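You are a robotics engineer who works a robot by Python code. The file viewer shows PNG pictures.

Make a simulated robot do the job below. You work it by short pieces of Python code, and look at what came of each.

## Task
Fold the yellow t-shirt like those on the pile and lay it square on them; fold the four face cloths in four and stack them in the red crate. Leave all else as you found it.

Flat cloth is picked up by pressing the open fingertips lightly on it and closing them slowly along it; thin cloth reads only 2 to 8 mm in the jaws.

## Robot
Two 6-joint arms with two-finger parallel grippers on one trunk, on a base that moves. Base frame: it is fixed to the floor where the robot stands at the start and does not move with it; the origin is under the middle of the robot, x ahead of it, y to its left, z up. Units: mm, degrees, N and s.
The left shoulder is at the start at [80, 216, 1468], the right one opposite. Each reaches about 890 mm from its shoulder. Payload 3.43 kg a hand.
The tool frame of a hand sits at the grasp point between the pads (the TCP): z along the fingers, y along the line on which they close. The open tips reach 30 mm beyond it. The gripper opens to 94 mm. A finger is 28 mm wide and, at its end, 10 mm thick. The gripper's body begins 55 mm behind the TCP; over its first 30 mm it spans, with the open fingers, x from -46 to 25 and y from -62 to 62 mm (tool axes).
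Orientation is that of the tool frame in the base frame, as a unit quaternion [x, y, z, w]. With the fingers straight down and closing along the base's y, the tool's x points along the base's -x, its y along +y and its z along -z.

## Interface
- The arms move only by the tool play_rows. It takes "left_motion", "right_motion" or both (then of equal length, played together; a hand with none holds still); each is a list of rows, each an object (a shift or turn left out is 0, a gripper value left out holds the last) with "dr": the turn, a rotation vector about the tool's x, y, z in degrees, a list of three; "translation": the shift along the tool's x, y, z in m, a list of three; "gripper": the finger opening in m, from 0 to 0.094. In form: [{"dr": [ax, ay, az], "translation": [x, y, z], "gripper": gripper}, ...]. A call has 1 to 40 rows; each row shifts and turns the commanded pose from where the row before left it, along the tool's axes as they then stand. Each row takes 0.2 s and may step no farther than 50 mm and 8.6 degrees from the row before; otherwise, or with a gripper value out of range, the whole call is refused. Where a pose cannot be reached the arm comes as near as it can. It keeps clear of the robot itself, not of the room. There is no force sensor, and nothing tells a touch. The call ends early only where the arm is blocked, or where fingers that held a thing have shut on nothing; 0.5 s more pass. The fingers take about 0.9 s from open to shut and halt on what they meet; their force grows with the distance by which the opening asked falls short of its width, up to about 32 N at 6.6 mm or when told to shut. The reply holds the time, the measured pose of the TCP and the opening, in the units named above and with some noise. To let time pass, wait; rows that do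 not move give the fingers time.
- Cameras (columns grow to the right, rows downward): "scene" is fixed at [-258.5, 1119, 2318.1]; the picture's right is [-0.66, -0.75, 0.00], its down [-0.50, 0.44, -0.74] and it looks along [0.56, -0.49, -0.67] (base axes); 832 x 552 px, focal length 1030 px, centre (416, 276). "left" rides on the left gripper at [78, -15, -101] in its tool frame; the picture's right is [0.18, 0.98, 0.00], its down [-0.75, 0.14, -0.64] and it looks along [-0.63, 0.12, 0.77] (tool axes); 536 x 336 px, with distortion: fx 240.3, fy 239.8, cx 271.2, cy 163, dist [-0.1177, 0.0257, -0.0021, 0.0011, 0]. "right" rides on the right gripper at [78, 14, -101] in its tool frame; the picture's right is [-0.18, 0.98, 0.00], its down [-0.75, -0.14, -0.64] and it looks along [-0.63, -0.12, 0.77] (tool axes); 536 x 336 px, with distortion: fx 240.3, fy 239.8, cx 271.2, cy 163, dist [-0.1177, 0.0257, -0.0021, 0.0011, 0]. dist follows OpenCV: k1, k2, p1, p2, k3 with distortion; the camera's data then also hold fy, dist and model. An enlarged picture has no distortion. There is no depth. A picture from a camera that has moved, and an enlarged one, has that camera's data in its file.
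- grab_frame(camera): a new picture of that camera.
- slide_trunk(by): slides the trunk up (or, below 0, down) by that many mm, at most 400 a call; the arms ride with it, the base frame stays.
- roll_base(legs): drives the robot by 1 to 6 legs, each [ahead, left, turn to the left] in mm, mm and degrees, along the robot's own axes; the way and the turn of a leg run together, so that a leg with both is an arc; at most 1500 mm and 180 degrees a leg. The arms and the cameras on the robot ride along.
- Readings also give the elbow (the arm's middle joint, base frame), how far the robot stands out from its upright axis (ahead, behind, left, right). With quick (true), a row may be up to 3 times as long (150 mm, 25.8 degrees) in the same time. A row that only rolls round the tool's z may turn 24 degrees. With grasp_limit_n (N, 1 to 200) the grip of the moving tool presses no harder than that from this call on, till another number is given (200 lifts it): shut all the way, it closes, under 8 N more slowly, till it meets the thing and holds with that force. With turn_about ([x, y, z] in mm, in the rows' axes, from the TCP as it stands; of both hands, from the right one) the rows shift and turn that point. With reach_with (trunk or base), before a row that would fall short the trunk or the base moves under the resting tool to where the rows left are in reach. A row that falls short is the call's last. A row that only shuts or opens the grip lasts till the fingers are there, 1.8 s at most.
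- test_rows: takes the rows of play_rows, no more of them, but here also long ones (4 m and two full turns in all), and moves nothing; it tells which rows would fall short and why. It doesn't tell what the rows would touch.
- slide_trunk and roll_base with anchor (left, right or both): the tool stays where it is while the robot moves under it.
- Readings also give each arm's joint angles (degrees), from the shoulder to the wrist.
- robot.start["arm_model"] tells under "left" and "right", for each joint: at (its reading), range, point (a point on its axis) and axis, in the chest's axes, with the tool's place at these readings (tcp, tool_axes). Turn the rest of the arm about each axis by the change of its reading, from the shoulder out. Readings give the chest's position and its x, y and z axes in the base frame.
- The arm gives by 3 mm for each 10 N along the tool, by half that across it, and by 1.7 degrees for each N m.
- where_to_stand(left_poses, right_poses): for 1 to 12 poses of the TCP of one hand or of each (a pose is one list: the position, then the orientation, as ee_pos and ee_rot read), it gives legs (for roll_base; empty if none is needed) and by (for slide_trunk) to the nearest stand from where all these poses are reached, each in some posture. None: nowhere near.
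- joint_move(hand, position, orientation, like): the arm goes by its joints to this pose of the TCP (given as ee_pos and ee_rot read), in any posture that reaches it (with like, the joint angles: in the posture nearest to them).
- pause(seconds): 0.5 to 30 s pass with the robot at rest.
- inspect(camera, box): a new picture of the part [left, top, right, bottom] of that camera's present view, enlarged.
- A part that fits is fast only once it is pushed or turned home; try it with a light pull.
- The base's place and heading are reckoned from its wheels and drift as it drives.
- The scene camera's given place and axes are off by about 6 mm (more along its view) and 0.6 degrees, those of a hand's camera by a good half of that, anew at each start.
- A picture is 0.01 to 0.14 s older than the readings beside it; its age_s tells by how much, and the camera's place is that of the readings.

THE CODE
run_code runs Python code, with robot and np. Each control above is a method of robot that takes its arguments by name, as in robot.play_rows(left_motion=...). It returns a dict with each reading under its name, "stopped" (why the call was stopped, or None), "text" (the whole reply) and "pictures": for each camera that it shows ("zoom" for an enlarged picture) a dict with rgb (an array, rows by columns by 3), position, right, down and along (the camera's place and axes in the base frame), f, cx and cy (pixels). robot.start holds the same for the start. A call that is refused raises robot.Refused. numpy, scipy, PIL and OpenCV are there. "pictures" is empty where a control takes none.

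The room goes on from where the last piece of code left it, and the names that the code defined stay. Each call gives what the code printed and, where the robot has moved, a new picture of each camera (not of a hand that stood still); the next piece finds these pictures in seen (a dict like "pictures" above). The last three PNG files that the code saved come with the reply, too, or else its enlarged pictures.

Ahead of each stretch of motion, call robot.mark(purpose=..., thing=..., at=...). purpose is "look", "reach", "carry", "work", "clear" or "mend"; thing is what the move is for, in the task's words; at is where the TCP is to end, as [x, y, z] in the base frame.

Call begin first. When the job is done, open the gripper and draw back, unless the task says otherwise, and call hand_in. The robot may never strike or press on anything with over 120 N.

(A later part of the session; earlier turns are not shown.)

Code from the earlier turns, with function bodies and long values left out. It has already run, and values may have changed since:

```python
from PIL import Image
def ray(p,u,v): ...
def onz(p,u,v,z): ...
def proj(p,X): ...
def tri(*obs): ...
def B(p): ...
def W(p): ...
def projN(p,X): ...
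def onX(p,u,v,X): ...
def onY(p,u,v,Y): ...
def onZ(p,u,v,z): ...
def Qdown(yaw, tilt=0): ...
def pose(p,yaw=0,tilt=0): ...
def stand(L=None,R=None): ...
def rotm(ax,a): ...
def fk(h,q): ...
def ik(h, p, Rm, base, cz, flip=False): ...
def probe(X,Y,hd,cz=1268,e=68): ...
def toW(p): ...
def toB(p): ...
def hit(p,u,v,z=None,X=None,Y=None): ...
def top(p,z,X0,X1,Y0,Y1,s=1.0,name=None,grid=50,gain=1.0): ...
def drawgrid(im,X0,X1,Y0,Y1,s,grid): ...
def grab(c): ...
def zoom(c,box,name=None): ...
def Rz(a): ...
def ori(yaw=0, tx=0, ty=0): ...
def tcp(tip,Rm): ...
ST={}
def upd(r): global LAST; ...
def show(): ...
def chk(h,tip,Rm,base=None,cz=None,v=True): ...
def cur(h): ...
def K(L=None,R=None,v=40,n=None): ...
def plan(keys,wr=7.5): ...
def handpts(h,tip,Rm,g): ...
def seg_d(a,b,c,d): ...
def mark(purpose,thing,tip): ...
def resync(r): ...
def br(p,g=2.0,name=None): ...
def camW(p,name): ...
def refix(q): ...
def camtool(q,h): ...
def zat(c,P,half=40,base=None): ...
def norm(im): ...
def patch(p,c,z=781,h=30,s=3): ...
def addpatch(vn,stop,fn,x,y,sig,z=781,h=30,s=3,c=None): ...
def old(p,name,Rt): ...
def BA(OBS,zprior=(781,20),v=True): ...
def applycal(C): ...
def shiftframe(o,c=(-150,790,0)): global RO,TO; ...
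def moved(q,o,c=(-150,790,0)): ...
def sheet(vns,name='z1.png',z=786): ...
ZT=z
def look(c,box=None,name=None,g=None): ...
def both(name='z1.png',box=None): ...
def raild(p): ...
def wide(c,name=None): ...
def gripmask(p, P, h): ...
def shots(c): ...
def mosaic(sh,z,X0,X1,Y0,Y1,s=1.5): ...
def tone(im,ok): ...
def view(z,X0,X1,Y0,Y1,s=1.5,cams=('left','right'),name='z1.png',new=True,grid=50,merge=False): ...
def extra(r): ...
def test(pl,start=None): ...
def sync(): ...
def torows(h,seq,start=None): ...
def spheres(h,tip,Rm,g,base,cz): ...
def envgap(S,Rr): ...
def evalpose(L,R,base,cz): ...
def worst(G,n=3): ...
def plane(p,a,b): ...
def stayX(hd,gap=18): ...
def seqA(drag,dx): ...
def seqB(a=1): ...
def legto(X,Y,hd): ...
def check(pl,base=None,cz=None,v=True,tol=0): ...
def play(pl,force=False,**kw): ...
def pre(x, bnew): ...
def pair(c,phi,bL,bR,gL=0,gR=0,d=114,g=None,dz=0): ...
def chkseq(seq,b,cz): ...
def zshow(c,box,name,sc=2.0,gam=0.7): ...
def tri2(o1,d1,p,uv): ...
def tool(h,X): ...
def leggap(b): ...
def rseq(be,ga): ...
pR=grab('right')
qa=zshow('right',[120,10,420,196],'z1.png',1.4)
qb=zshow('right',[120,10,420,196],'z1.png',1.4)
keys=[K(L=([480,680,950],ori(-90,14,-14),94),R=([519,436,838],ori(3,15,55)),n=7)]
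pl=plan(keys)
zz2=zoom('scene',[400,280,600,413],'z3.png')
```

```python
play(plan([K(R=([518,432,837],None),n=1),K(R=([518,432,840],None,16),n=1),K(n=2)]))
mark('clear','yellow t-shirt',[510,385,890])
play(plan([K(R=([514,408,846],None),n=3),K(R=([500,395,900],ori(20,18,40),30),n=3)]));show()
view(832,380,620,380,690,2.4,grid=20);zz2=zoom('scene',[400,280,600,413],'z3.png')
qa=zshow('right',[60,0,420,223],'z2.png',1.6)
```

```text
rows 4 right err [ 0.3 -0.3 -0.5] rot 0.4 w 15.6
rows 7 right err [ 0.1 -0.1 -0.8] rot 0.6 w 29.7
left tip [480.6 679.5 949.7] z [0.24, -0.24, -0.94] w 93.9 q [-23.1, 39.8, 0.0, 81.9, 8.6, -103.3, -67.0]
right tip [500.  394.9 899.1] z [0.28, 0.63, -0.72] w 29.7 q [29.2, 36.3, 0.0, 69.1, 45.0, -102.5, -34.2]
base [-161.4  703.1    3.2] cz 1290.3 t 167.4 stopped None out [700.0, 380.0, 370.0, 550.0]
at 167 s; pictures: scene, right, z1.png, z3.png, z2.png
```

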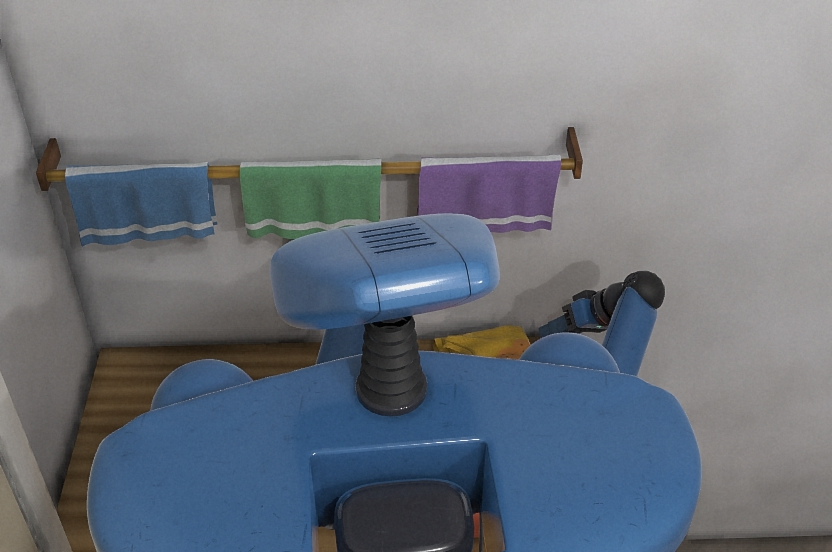

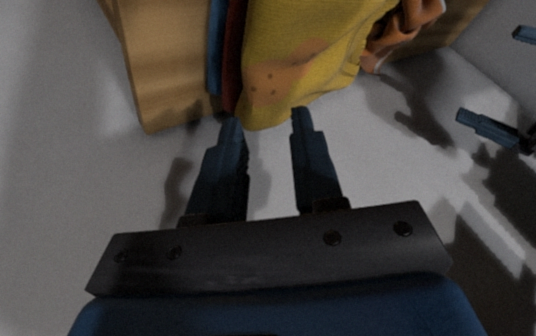

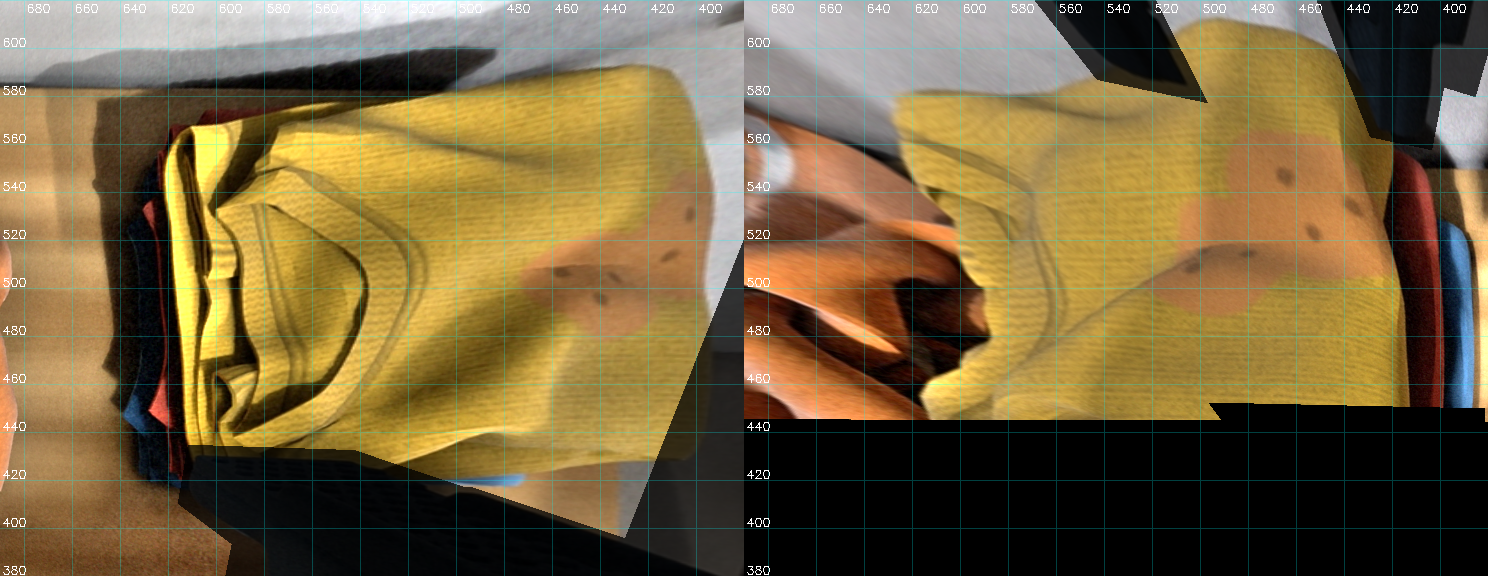

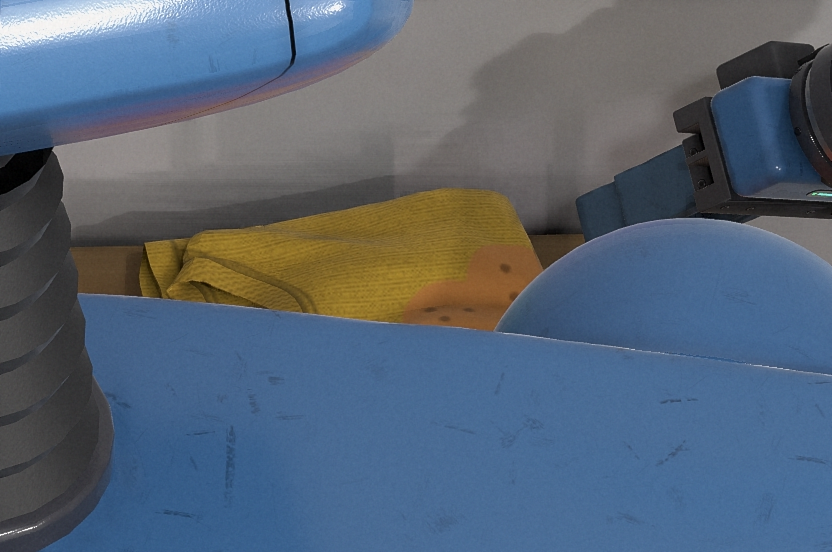

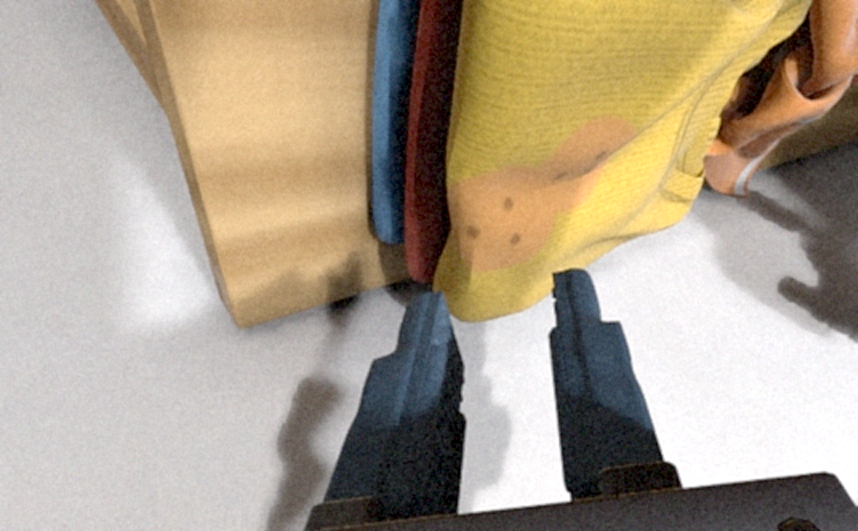

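```python
print('dots',tri((qa,515,239),(zz2,505,268)),tri((qa,603,157),(zz2,431,309)))
def u_(a): return np.array([np.cos(np.radians(a)),np.sin(np.radians(a)),0])
def clothseq(C,psi,d2=102):
    C=np.array([C[0],C[1],ZT]);t=u_(psi);e=u_(psi+90);Z=np.array([0,0,1.])
    s=[pair(C+70*t+130*Z,psi+90,35,35,d=190,g=8),pair(C-52*t+16*Z,psi+90,38,38,d=190,g=8),
       pair(C-100*e+4*Z,psi,0,0,-2,2,d=d2,g=40),pair(C+95*Z,psi,22,22,-3,3,d=d2,g=10),pair(C+75*e+25*Z,psi,40,40,-3,3,d=d2,g=10)]
    s.append(dict(L=(C+[0,250,150],ori(-90,20),30),R=(C+60*e-55*t+22*Z,ori(psi-90,50*t[0],50*t[1]),40)))
    return s
res=[]
for psi in (45,60,75,90):
  for C in [(x,y) for x in (240,280,320) for y in (860,900,950,1000)]:
    pts=np.array([np.array([C[0],C[1],0])+a*120*u_(psi+90)+b*70*u_(psi) for a in(-1,0,1) for b in(-1,0,1)])
    if ((pts[:,0]>390)&(pts[:,1]<860)).any(): continue
    for b in [(-245,800,0),(-200,800,10),(-200,780,20)]:
      for cz in (1330,1380):
        w=[worst(evalpose(x['L'],x['R'],b,cz),1)[0]+(i,) for i,x in enumerate(clothseq(C,psi))]
        res.append((sum(min(x[1],25) for x in w)+3*min(x[1] for x in w),psi,C,b,cz,sorted(w,key=lambda x:x[1])[:4]))
for x in sorted(res,reverse=True)[:12]: print(x)
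print([x for x in sorted(res,reverse=True) if x[3][2]==0][:5])
```

```text
dots (array([521.4, 440.6, 852.5]), [0.1, 0.1]) (array([494.2, 478.8, 851.4]), [1.9, 1.9])
(145, 60, (240, 900), (-245, 800, 0), 1380, [('arms', 11, 2), ('rbody', 12, 4), ('arms', 14, 3), ('rcrate', 28, 1)])
(122, 60, (280, 900), (-245, 800, 0), 1380, [('lbody', 10, 1), ('arms', 11, 2), ('arms', 12, 4), ('arms', 14, 3)])
(114, 60, (280, 900), (-245, 800, 0), 1330, [('lbody', 11, 1), ('arms', 11, 2), ('arms', 12, 4), ('arms', 14, 3)])
(105, 60, (240, 900), (-245, 800, 0), 1330, [('llim', 9, 0), ('arms', 11, 2), ('rbody', 11, 4), ('llim', 11, 5)])
(96, 75, (240, 900), (-200, 780, 20), 1380, [('llim', 6, 0), ('lbody', 10, 1), ('arms', 11, 2), ('arms', 12, 4)])
(85, 75, (280, 900), (-245, 800, 0), 1380, [('rbody', 3, 4), ('llim', 6, 0), ('arms', 11, 2), ('arms', 14, 3)])
(83, 75, (280, 900), (-200, 800, 10), 1380, [('llim', 3, 0), ('arms', 9, 1), ('arms', 11, 2), ('arms', 12, 4)])
(73, 60, (280, 900), (-200, 800, 10), 1380, [('lbody', 2, 1), ('rbody', 3, 4), ('arms', 11, 2), ('lbody', 12, 0)])
(70, 60, (280, 900), (-200, 780, 20), 1330, [('rbody', 0, 4), ('lbody', 1, 1), ('arms', 11, 2), ('rlim', 12, 3)])
(67, 60, (240, 900), (-200, 780, 20), 1380, [('rbody', -1, 4), ('lbody', 9, 1), ('arms', 11, 2), ('lbody', 12, 0)])
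(65, 60, (280, 900), (-200, 800, 10), 1330, [('rbody', 2, 4), ('lbody', 4, 1), ('arms', 11, 2), ('llim', 12, 0)])
(64, 60, (240, 860), (-200, 800, 10), 1380, [('lbody', -4, 1), ('arms', 11, 2), ('arms', 12, 4), ('arms', 14, 3)])
[(145, 60, (240, 900), (-245, 800, 0), 1380, [('arms', 11, 2), ('rbody', 12, 4), ('arms', 14, 3), ('rcrate', 28, 1)]), (122, 60, (280, 900), (-245, 800, 0), 1380, [('lbody', 10, 1), ('arms', 11, 2), ('arms', 12, 4), ('arms', 14, 3)]), (114, 60, (280, 900), (-245, 800, 0), 1330, [('lbody', 11, 1), ('arms', 11, 2), ('arms', 12, 4), ('arms', 14, 3)]), (105, 60, (240, 900), (-245, 800, 0), 1330, [('llim', 9, 0), ('arms', 11, 2), ('rbody', 11, 4), ('llim', 11, 5)]), (85, 75, (280, 900), (-245, 800, 0), 1380, [('rbody', 3, 4), ('llim', 6, 0), ('arms', 11, 2), ('arms', 14, 3)])]
at 167 s; pictures: none, as the robot has not moved
```

```python
zg=zoom('scene',[225,130,400,246],'z1.png')
for be in (8,12,16):
  for bx in (-225,-245,-265):
    print(be,bx,[worst({k:v for k,v in evalpose(x['L'],x['R'],(bx,805,0),1505).items() if 'cloths' not in k and 'rail' not in k},2) for x in (pair([533,825,1280],90,be,be,d=190,g=48),pair([533,825,1330],90,be+8,be+8,d=190,g=8))])
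```

```text
8 -225 [[('llim', 22), ('rlim', 29)], [('llim', 11), ('rlim', 16)]]
8 -245 [[('rext', 12), ('lwall', 34)], [('llim', 25), ('rlim', 31)]]
8 -265 [[('lreach', -99), ('rreach', -99)], [('llim', 44), ('rext', 46)]]
12 -225 [[('llim', 21), ('rlim', 27)], [('llim', 14), ('rlim', 18)]]
12 -245 [[('llim', 38), ('lwall', 41)], [('llim', 27), ('rlim', 32)]]
12 -265 [[('rreach', -99), ('lext', 26)], [('llim', 42), ('rlim', 48)]]
16 -225 [[('llim', 23), ('rlim', 28)], [('llim', 18), ('rlim', 22)]]
16 -245 [[('llim', 37), ('rlim', 43)], [('llim', 30), ('rlim', 34)]]
16 -265 [[('lwall', 44), ('rwall', 44)], [('llim', 43), ('rlim', 48)]]
at 167 s; pictures: z1.png
```

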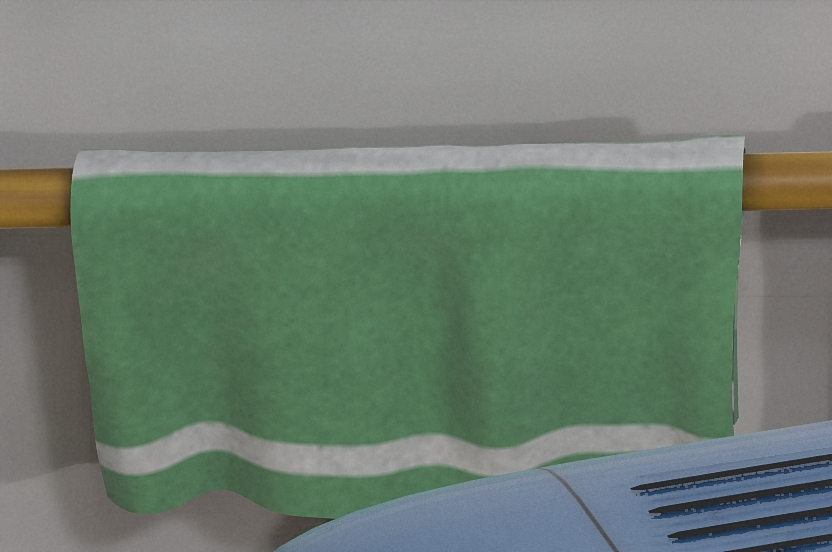

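```python
print([hit(zg,*uv,X=530) for uv in [(72,178),(744,160)]],[hit(zg,*uv,X=536) for uv in [(30,169),(30,227),(790,153),(790,209)]])
RAILC=[(400,650),(705,950),(995,1245)]
mark('reach','green face cloth',[533,825,1280])
r=robot.roll_base(legs=[legto(-240,802,0)]);resync(r)
r=robot.slide_trunk(by=1503-ST['cz']);resync(r);show()
keys=[K(L=([440,860,1290],ori(-90,32,-5),60),R=([440,640,1270],ori(65,34,15),45)),K(**pair([505,828,1345],90,22,22,d=190,g=50),n=4)]
pl=plan(keys);check(pl);play(pl);show()
qa=zshow('right',[60,0,480,260],'z1.png',1.6);qb=zshow('left',[60,0,480,260],'z2.png',1.6)
```

```text
[array([ 530. ,  948. , 1294.6]), array([ 530. ,  707.9, 1295. ])] [array([ 536. ,  963.5, 1294.8]), array([ 536. ,  966.6, 1269.2]), array([ 536. ,  691.3, 1293.3]), array([ 536. ,  691.8, 1268.5])]
left tip [ 398.6  741.4 1161.7] z [0.23, -0.26, -0.94] w 93.9 q [-23.1, 39.7, 0.0, 81.9, 8.6, -103.3, -67.0]
right tip [ 402.1  456.2 1110.9] z [0.32, 0.61, -0.72] w 29.7 q [29.3, 36.3, 0.0, 69.0, 45.1, -102.4, -34.3]
base [-240.7  801.9   -0.1] cz 1502.7 t 172.5 stopped None out [700.0, 410.0, 380.0, 550.0]
rows 14 [('llim', (2, 12)), ('rlim', (5, 11)), ('rcloths', (41, 9)), ('rrail', (44, 10)), ('lcloths', (46, 6))] issues 0 []
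rows 14 left err [-0.7  0.7  0.6] rot 0.3 w 50.4 | right err [-0.9  0.4  1.6] rot 0.3 w 49.5
left tip [ 504.4  923.6 1345.6] z [0.37, -0.0, -0.93] w 50.4 q [-9.2, 61.5, 0.0, 74.2, -3.7, -113.9, -83.2]
right tip [ 504.   733.3 1346.5] z [0.37, -0.0, -0.93] w 49.5 q [-14.3, 63.3, 0.0, 70.2, -5.6, -112.2, -79.0]
base [-240.9  802.2   -0.1] cz 1502.7 t 176.3 stopped None out [780.0, 410.0, 380.0, 380.0]
at 176 s; pictures: scene, right, left, z1.png, z2.png
```

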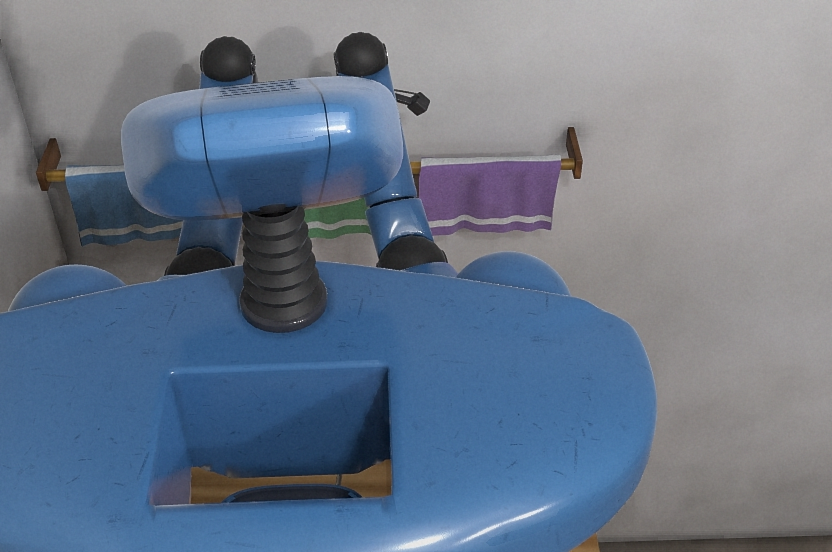

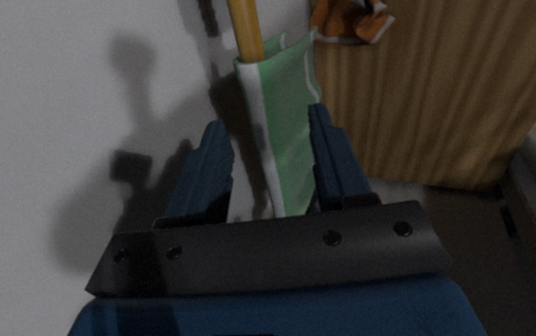

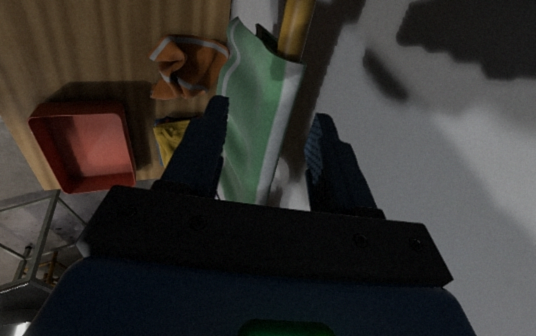

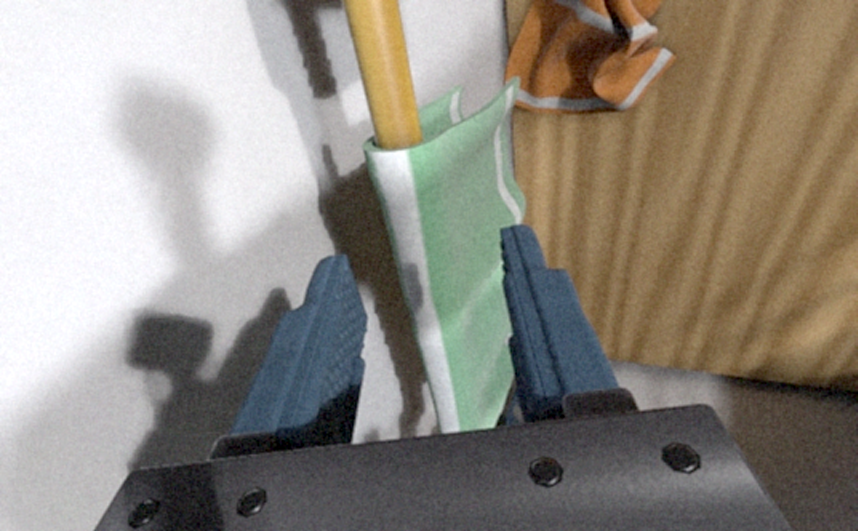

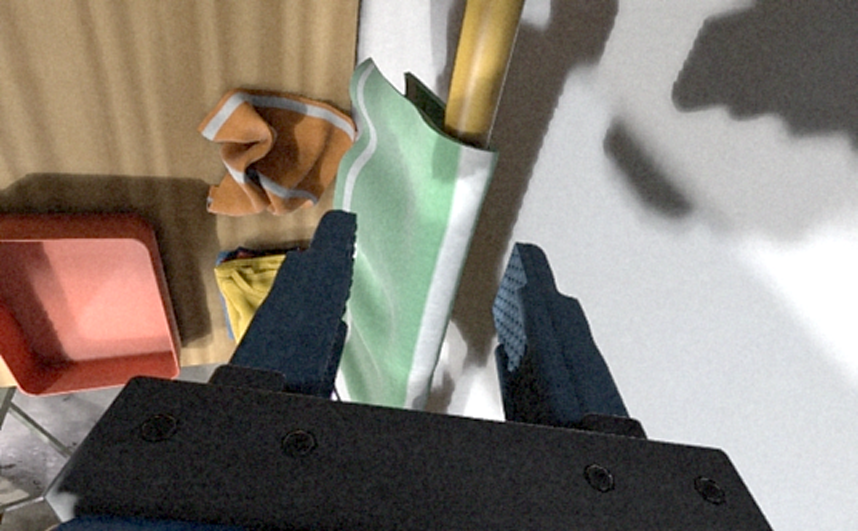

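```python
def railfix(p,pairs,D=20.4):
    out=[]
    for a,b in pairs:
        o,d1=ray(p,*a);_,d2=ray(p,*b)
        a1=np.arctan2(d1[0],-d1[2]);a2=np.arctan2(d2[0],-d2[2]);am=(a1+a2)/2;dist=D/2/np.sin(abs(a1-a2)/2)
        d=(d1+d2)/2;t=(1281.6-o[2])/d[2]
        out.append((round(o[0]+dist*np.sin(am),1),round(o[2]-dist*np.cos(am),1),'at z1281.6',np.round(o+t*d,1).tolist()))
    return out
print(railfix(qa,[((345,5),(397,0)),((375,135),(420,128))]))
print(railfix(qb,[((466,2),(523,5)),((445,120),(491,128))]))
print('stripe R',[hit(qa,*uv,z=1293) for uv in [(373,152),(409,150)]],'L',[hit(qb,*uv,z=1293) for uv in [(460,148),(490,151)]])
print('lower corners R',tri((qa,517,77),(zg,732,470)),'L',tri((qb,371,58),(zg,110,498)))
print('table back edge',hit(qb,357,20,z=ZT),hit(qa,506,30,z=ZT),'table left edge',hit(qa,620,363,z=ZT),hit(qa,800,385,z=ZT))
print('crate rim',[hit(qb,*uv,z=850) for uv in [(20,213),(130,214),(160,250),(178,360),(150,385)]])
```

```text
[(np.float64(543.9), np.float64(1271.5), 'at z1281.6', [538.4, 656.8, 1281.6]), (np.float64(541.4), np.float64(1277.9), 'at z1281.6', [539.4, 702.6, 1281.6])]
[(np.float64(538.9), np.float64(1288.0), 'at z1281.6', [542.4, 995.2, 1281.6]), (np.float64(542.3), np.float64(1281.9), 'at z1281.6', [542.5, 952.4, 1281.6])]
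stripe R [array([ 547.2,  706.9, 1293. ]), array([ 529.6,  707.1, 1293. ])] L [array([ 535. ,  945.7, 1293. ]), array([ 549.9,  945.3, 1293. ])]
lower corners R (array([ 515.4,  713.1, 1162.8]), [3.0, 3.0]) L (array([ 537.3,  950.9, 1141.5]), [1.3, 1.3])
table back edge [621.1 933.  780.9] [621.  726.9 780.9] table left edge [ 432.5 1311.4  780.9] [ 142.7 1310.6  780.9]
crate rim [array([215.5, 694.9, 850. ]), array([324.5, 693.6, 850. ]), array([347.6, 639.9, 850. ]), array([334.4, 429.4, 850. ]), array([284.3, 379.1, 850. ])]
at 176 s; pictures: none, as the robot has not moved
```

```python
shiftframe([-5,0,0]);sync()
XR,ZR=536,1281.5
RAILC=[(400,650),(995,1245)]
def nocheck(pl,ign=('rail',)):
    m=[x for x in check(pl,v=False) if not any(k in str(x[1]) for k in ign)]
    if m: raise RuntimeError(str(m[:6]))
keys=[K(**pair([XR-7,826,ZR+34],90,14,14,d=190,g=44),n=3),K(**pair([XR,826,ZR+1],90,10,10,d=190),n=4)]
pl=plan(keys);nocheck(pl);play(pl,force=True);show()
both('z1.png',[150,30,400,185])
mark('carry','green face cloth',[250,900,ZT+16])
play(plan([K(L=(None,None,0),R=(None,None,0),n=1),K(n=5)]),force=True,grasp_limit_n=10);show()
both('z2.png',[150,30,400,185])
```

```text
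rows 7 left err [0.4 0.5 0.8] rot 0.3 w 44.4 | right err [ 0.4  0.  -0. ] rot 0.5 w 43.5
left tip [ 536.4  921.5 1283.2] z [0.17, -0.0, -0.99] w 44.4 q [-8.2, 74.0, 0.0, 36.6, -1.4, -100.8, -81.8]
right tip [ 536.6  731.2 1282.5] z [0.18, 0.01, -0.98] w 43.5 q [-12.3, 76.8, 0.0, 30.2, -1.9, -96.8, -78.2]
base [-245.9  802.4   -0.1] cz 1502.7 t 178.1 stopped None out [820.0, 410.0, 380.0, 380.0]
issues 12 [(0, 'lrail', -6), (0, 'rrail', -6), (1, 'lrail', -6), (1, 'rrail', -6), (2, 'lrail', -6)] [(5, 'lrail', -6), (5, 'rrail', -6)]
rows 6 left err [0.5 0.4 1.5] rot 0.3 w 23.7 | right err [-0.8  0.  -0.2] rot 0.5 w 25.5
left tip [ 536.6  921.4 1284. ] z [0.18, -0.0, -0.98] w 23.7 q [-8.2, 73.8, 0.0, 36.9, -1.4, -100.7, -81.9]
right tip [ 535.   731.2 1282.2] z [0.17, 0.01, -0.99] w 25.5 q [-12.3, 77.9, 0.0, 27.9, -1.8, -96.3, -78.1]
base [-246.7  802.2   -0.1] cz 1502.7 t 181.0 stopped None out [820.0, 410.0, 380.0, 380.0]
at 181 s; pictures: scene, right, left, z1.png, z2.png
```

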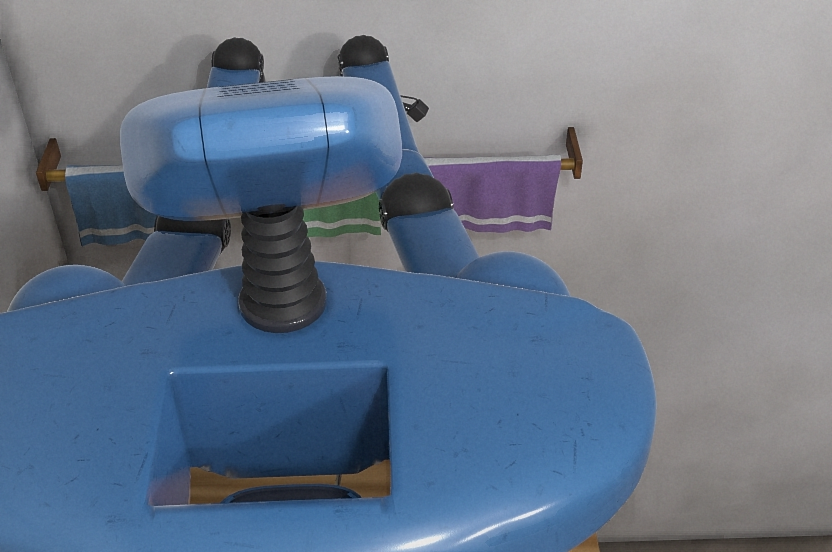

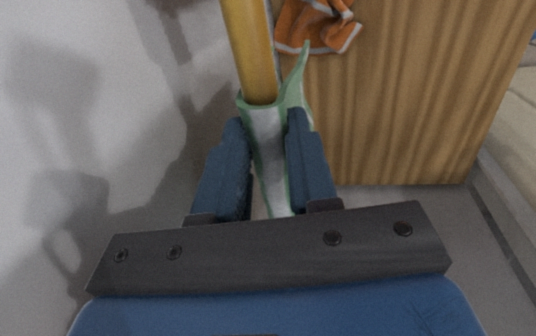

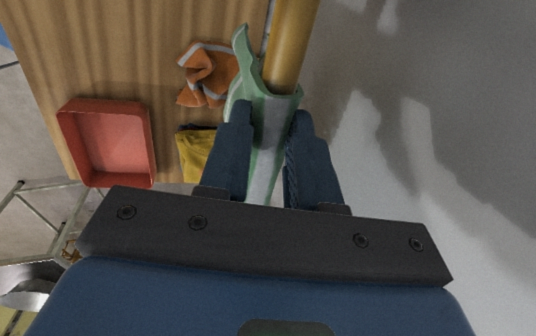

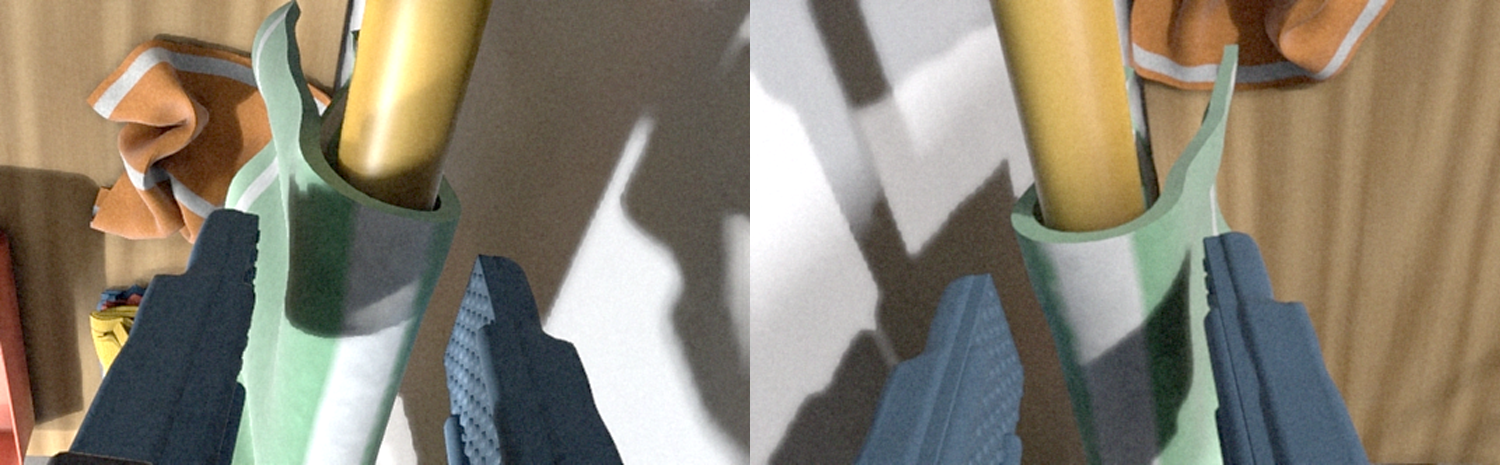

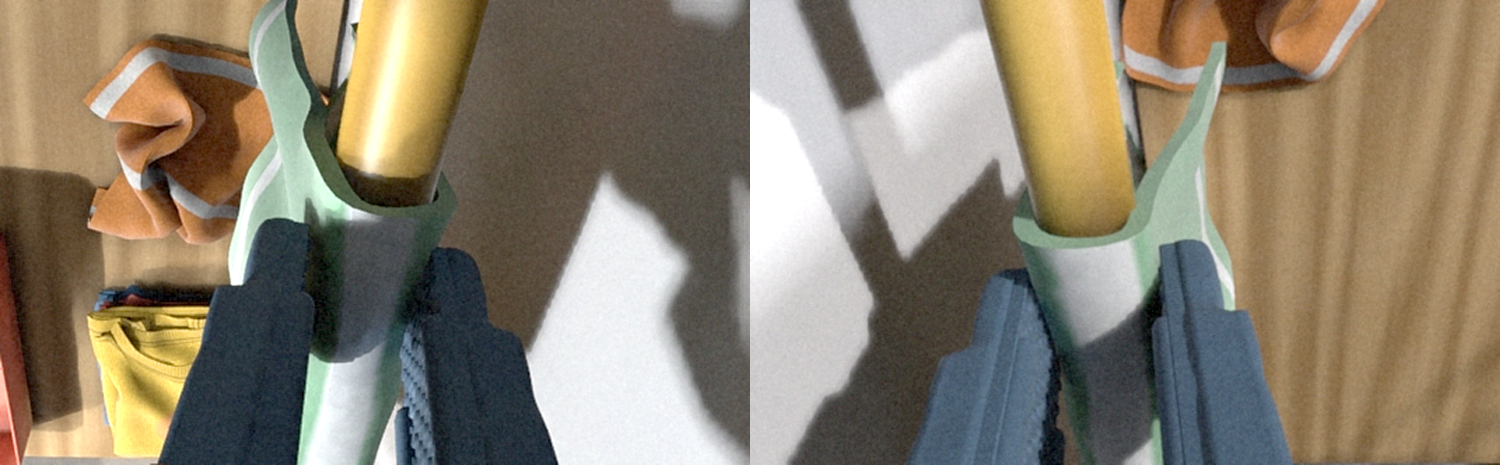

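```python
keys=[K(**pair([XR-2,826,ZR+16],90,11,11,d=190),n=8),K(n=2),K(**pair([XR-3,826,ZR+35],90,15,15,d=190),n=3)]
pl=plan(keys);nocheck(pl);play(pl,force=True);show()
both('z2.png',[150,30,400,185])
```

```text
issues 2 [(0, 'lrail', -3), (0, 'rrail', -3)] [(0, 'lrail', -3), (0, 'rrail', -3)]
rows 13 left err [0.5 0.5 0. ] rot 0.4 w 6.3 | right err [ 0.5  0.1 -0.1] rot 0.2 w 6.6
left tip [ 533.5  921.4 1316.5] z [0.26, -0.0, -0.97] w 6.3 q [-8.4, 70.1, 0.0, 50.5, -2.0, -105.8, -82.0]
right tip [ 533.5  731.2 1316.4] z [0.26, 0.0, -0.97] w 6.6 q [-12.8, 72.4, 0.0, 45.3, -3.2, -103.1, -78.4]
base [-245.8  802.1   -0.1] cz 1502.7 t 184.6 stopped None out [800.0, 410.0, 380.0, 380.0]
at 186 s; pictures: scene, right, left, z2.png
```

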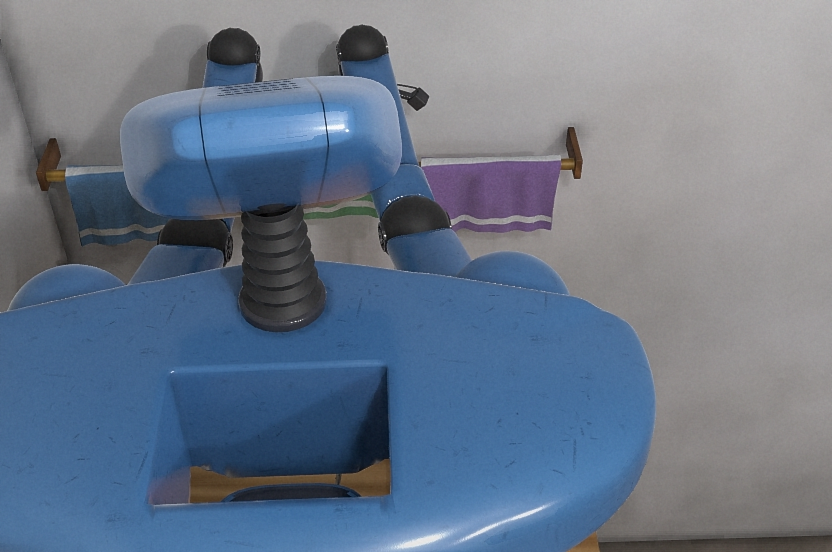

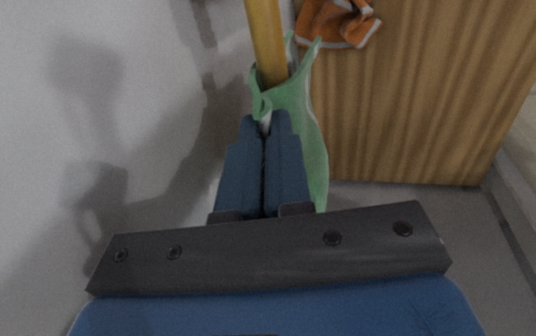

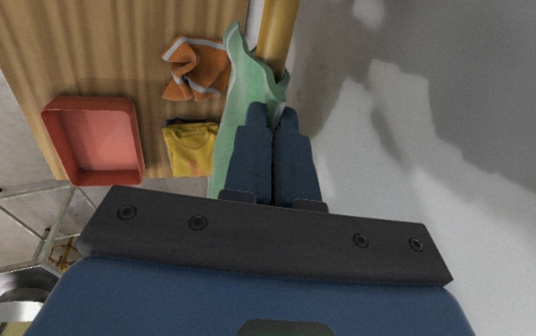

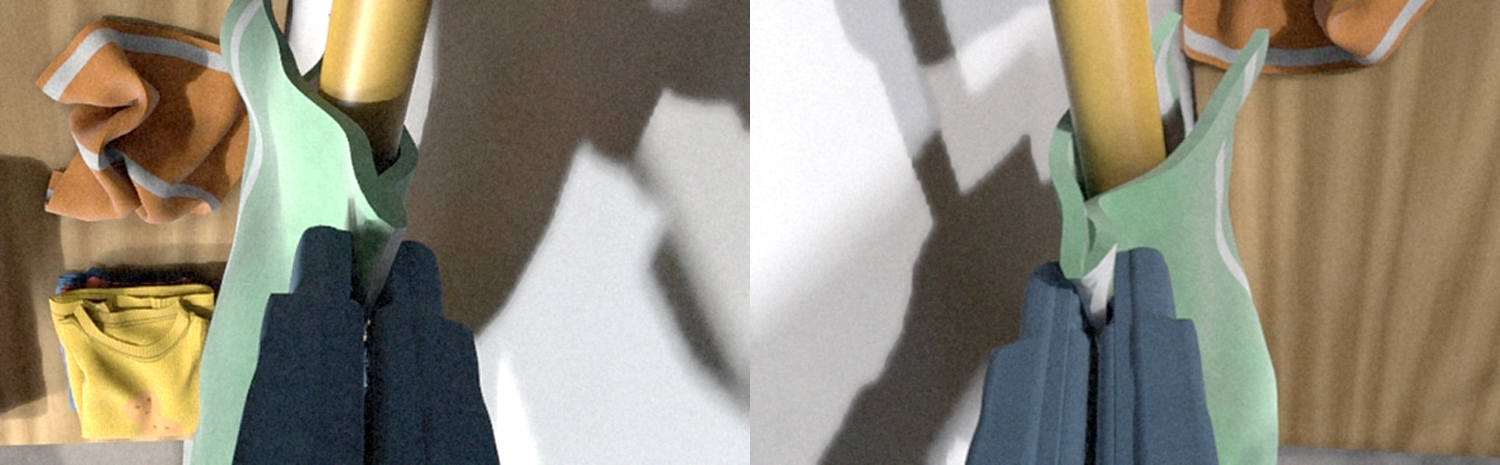

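```python
C=np.array([250,900,ZT]);PSI=60;t_=u_(PSI);e_=u_(PSI+90);Z=np.array([0,0,1.])
keys=[K(**pair([490,826,1372],90,33,33,d=191),n=3),K(**pair([425,830,1372],90,48,48,d=191),n=3),K(**pair([375,880,1240],112,52,52,d=191),n=5),K(**pair(C+115*t_+[0,0,283],150,42,42,d=191),n=6)]
pl=plan(keys);check(pl);play(pl,grasp_limit_n=200)
r=robot.slide_trunk(by=-123);resync(r);show()
both('z2.png',[0,0,536,332])
```

```text
rows 17 [('llim', (10, 2)), ('rlim', (13, 3)), ('lbody', (20, 14)), ('lrail', (54, 0)), ('rrail', (54, 0))] issues 0 []
rows 17 left err [-0.3 -1.5 -0.4] rot 0.5 w 4.8 | right err [ 0.8 -0.1 -0.3] rot 0.3 w 6.0
left tip [ 224.6 1046.   942. ] z [0.33, 0.58, -0.74] w 4.8 q [-19.1, -1.5, 0.0, 116.3, -42.2, -101.7, -24.3]
right tip [391.1 952.3 941.9] z [0.34, 0.58, -0.74] w 6.0 q [-25.6, 29.8, 0.0, 72.6, 24.3, -67.4, -126.7]
base [-246.2  802.3   -0.1] cz 1380.2 t 192.0 stopped None out [680.0, 410.0, 380.0, 380.0]
at 193 s; pictures: scene, right, left, z2.png
```

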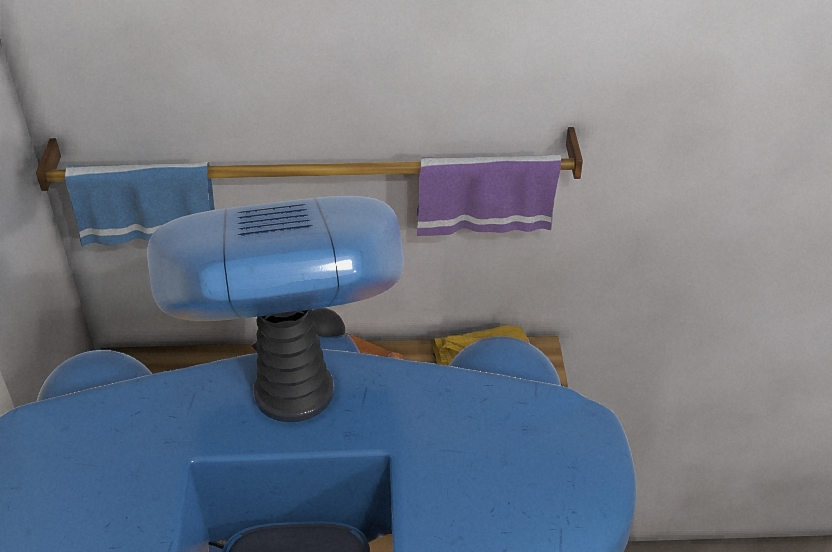

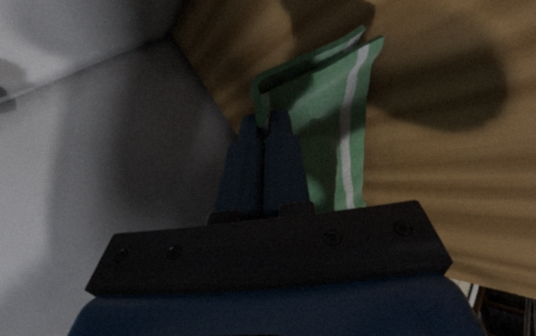

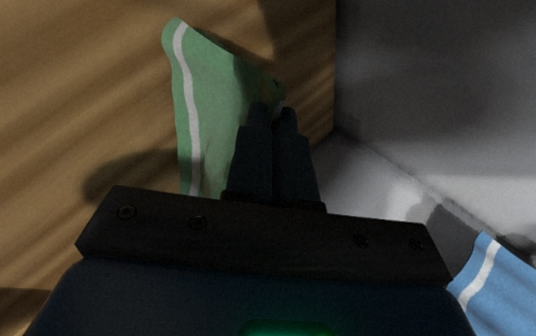

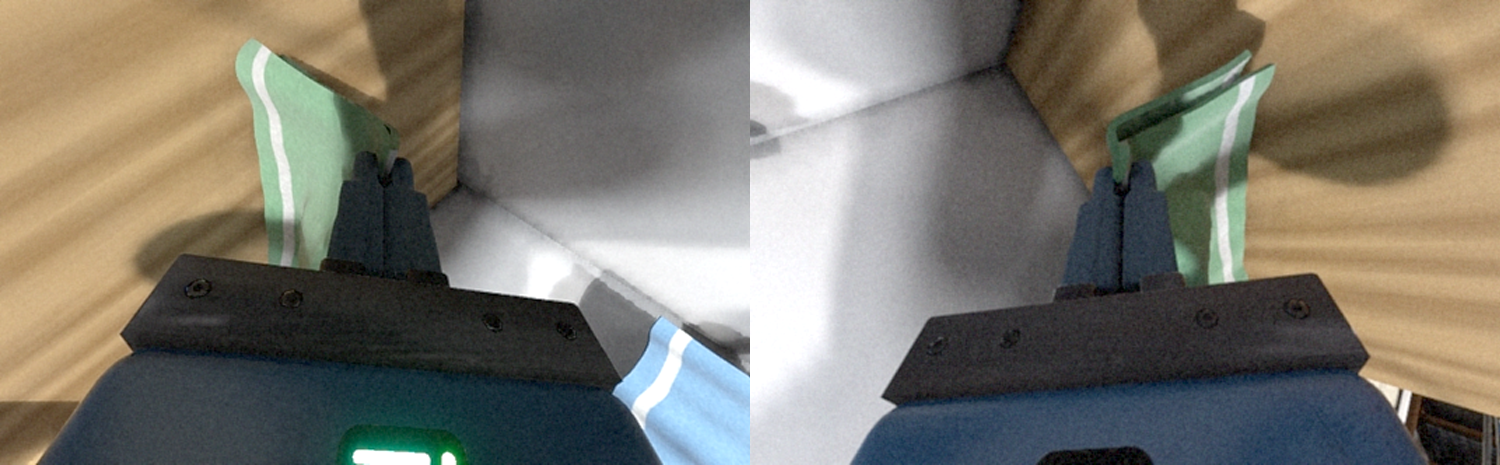

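```python
sync()
def laykeys(C,t_,phi,d=191):
    return [K(**pair(C+82*t_+135*Z,phi,38,38,d=d),n=2),K(**pair(C+15*t_+72*Z,phi,38,38,d=d),n=4),K(**pair(C-42*t_+27*Z,phi,40,40,d=d),n=3),K(**pair(C-62*t_+17*Z,phi,40,40,d=d),n=2)]
keys=laykeys(C,t_,150)+[K(L=(None,None,16),R=(None,None,16),n=1),K(n=2)]
pl=plan(keys);check(pl);play(pl)
mark('reach','green face cloth',C-100*e_)
keys=[K(**pair(C-88*t_+32*Z,150,38,38,d=191),n=2),K(**pair(C-70*t_-20*e_+95*Z,135,28,28,d=185,g=40),n=3),K(**pair(C-15*t_-45*e_+135*Z,90,18,18,-3,3,d=160),n=6)]
pl=plan(keys);check(pl);play(pl);show()
view(ZT+5,80,430,730,1090,2.0,grid=20)
```

```text
rows 14 [('rcrate', (17, 13)), ('lbody', (18, 13)), ('llim', (37, 1)), ('ltable', (46, 13)), ('rtable', (46, 13))] issues 0 []
rows 14 left err [-0.3 -0.1 -0.9] rot 0.2 w 15.9 | right err [-0.3 -0.8  0.1] rot 0.3 w 16.2
rows 12 [('rcrate', (10, 1)), ('lbody', (13, 1)), ('llim', (28, 1)), ('rbody', (38, 2)), ('arms', (42, 1))] issues 0 []
rows 12 left err [-0.5 -0.  -0.8] rot 0.4 w 39.6 | right err [-0.2 -0.2  0.3] rot 0.3 w 39.6
left tip [281.  944.4 915.1] z [0.31, -0.05, -0.95] w 39.6 q [-9.1, 7.0, 0.0, 110.4, 0.3, -99.2, -81.1]
right tip [281.3 784.1 916.2] z [0.31, 0.05, -0.95] w 39.6 q [-26.5, 12.9, 0.0, 102.8, -5.5, -98.1, -65.2]
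base [-246.7  801.9   -0.1] cz 1380.2 t 198.7 stopped None out [560.0, 410.0, 380.0, 380.0]
at 199 s; pictures: scene, right, left, z1.png
```

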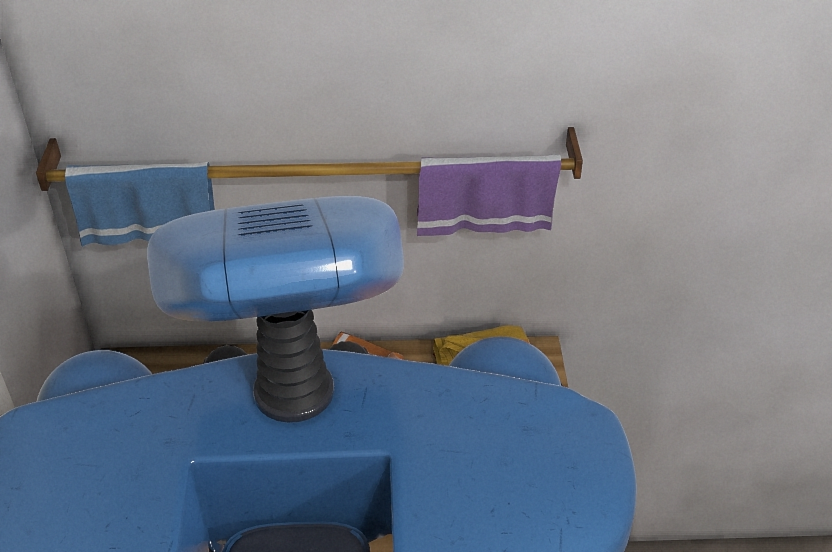

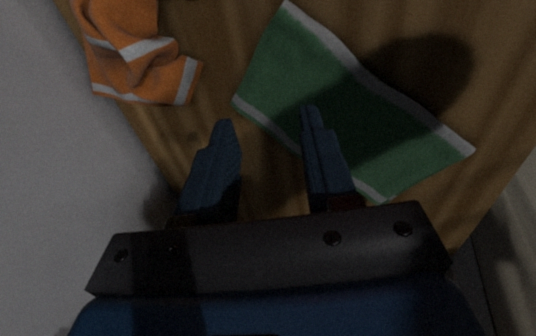

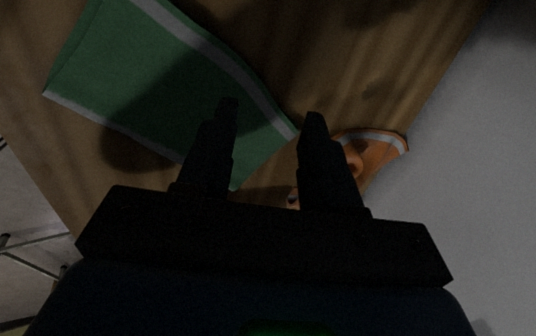

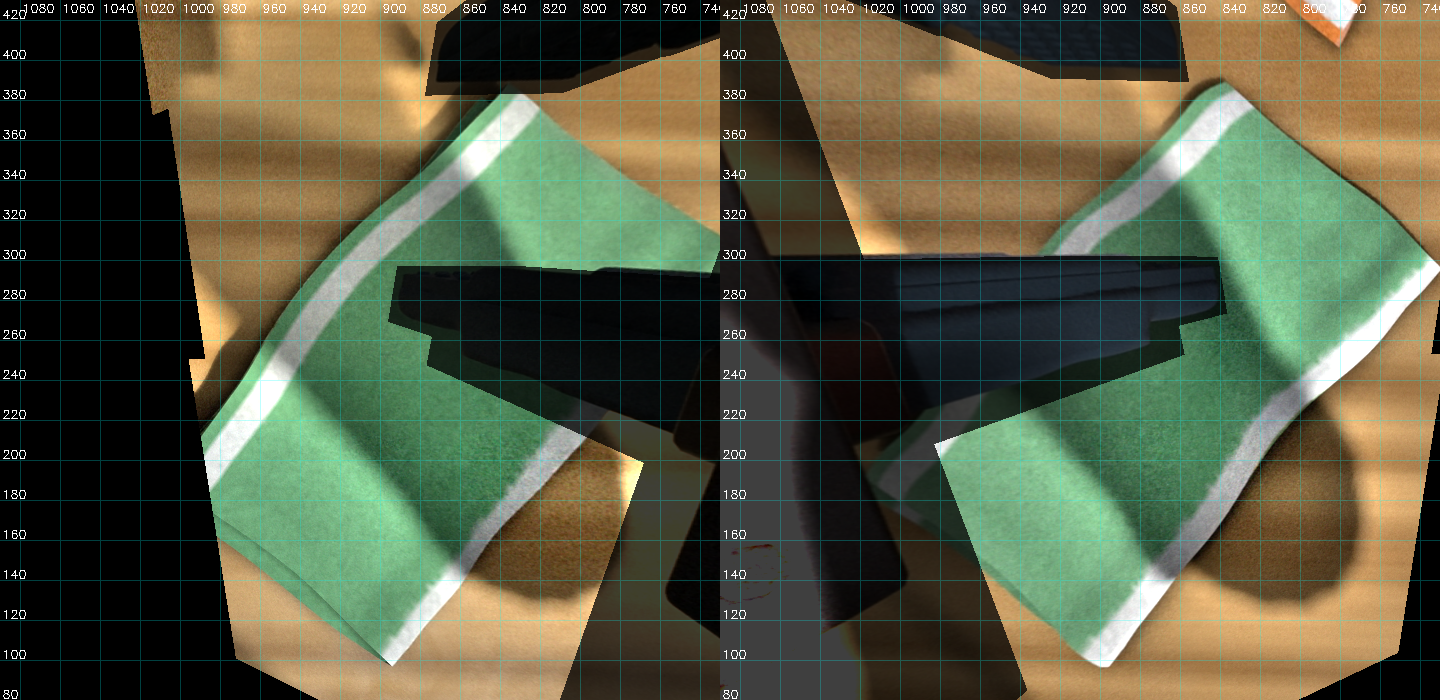

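```python
view(ZT+6,70,420,690,1050,2.0,grid=20,new=False)
qa=zshow('right',[200,0,380,112],'z2.png',1.5)
```

```text
at 199 s; pictures: z1.png, z2.png
```

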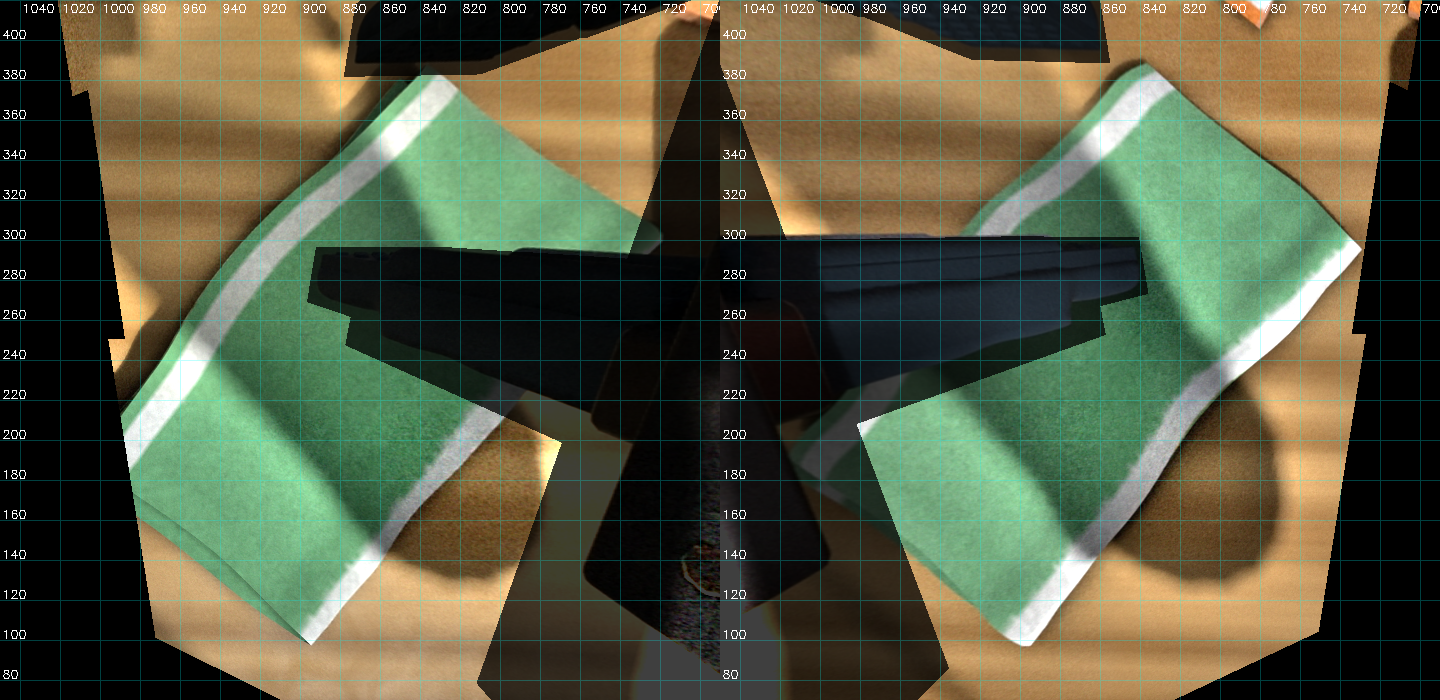

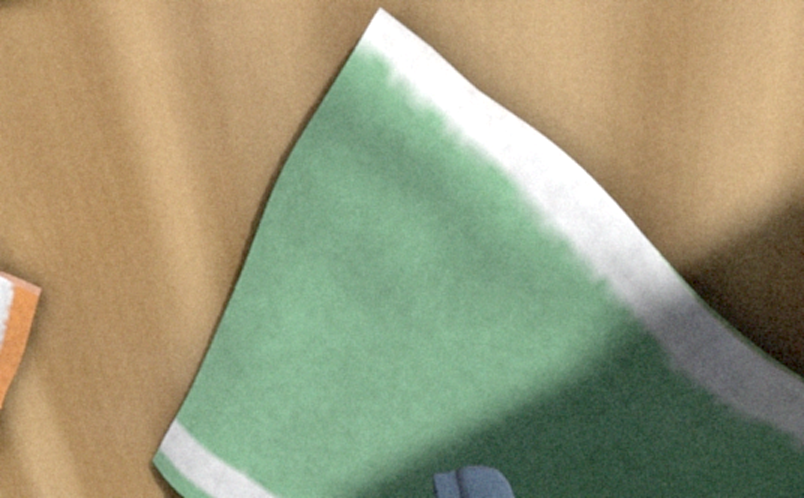

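```python
sync()
M1=np.array([339.5,785,ZT]);M2=np.array([145,956,ZT]);e_=(M2-M1)/np.linalg.norm(M2-M1);PH=48.5
c0=M1+26*e_
keys=[K(**pair(c0+35*Z,PH,3,3,-2,2,d=102,g=42),n=5),K(**pair(c0+3.2*Z,PH,0,0,-2,2,d=102),n=4),K(n=1)]
pl=plan(keys);check(pl);play(pl);show();A_=np.hstack([look('left',[150,30,400,185]),look('right',[150,30,400,185])])
mark('work','green face cloth',M2+25*Z)
play(plan([K(L=(None,None,0),R=(None,None,0),n=8),K(n=1)]));show()
Image.fromarray(np.vstack([A_,np.hstack([look('left',[150,30,400,185]),look('right',[150,30,400,185])])])).save('z1.png')
```

```text
rows 11 [('arms', (11, 5)), ('llim', (54, 0)), ('rlim', (54, 0)), ('rcrate', (54, 10)), ('lext', (68, 10))] issues 0 []
rows 11 left err [ 0.4 -0.1  2.5] rot 0.3 w 39.6 | right err [0.6 0.6 2.2] rot 0.2 w 39.3
left tip [354.3 840.3 786.6] z [-0.02, -0.02, -1.0] w 39.6 q [-18.0, 36.7, 0.0, 43.4, 1.7, -80.7, -113.7]
right tip [286.8 764.6 786.3] z [0.03, 0.03, -1.0] w 39.3 q [-21.0, 20.6, 0.0, 70.1, 1.1, -88.8, -27.5]
base [-247.5  802.    -0.1] cz 1380.4 t 201.2 stopped None out [660.0, 410.0, 380.0, 380.0]
rows 9 left err [ 0.6 -0.9  3.1] rot 0.3 w 9.0 | right err [0.7 0.8 2.6] rot 0.3 w 8.7
left tip [354.5 839.4 787.2] z [-0.02, -0.03, -1.0] w 9.0 q [-18.0, 36.9, 0.0, 43.2, 1.9, -80.7, -113.7]
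right tip [286.9 764.9 786.7] z [0.03, 0.03, -1.0] w 8.7 q [-20.9, 20.6, 0.0, 70.1, 1.2, -88.8, -27.9]
base [-248.   802.1   -0.1] cz 1380.2 t 204.9 stopped None out [660.0, 410.0, 380.0, 380.0]
at 206 s; pictures: scene, right, left, z1.png
```

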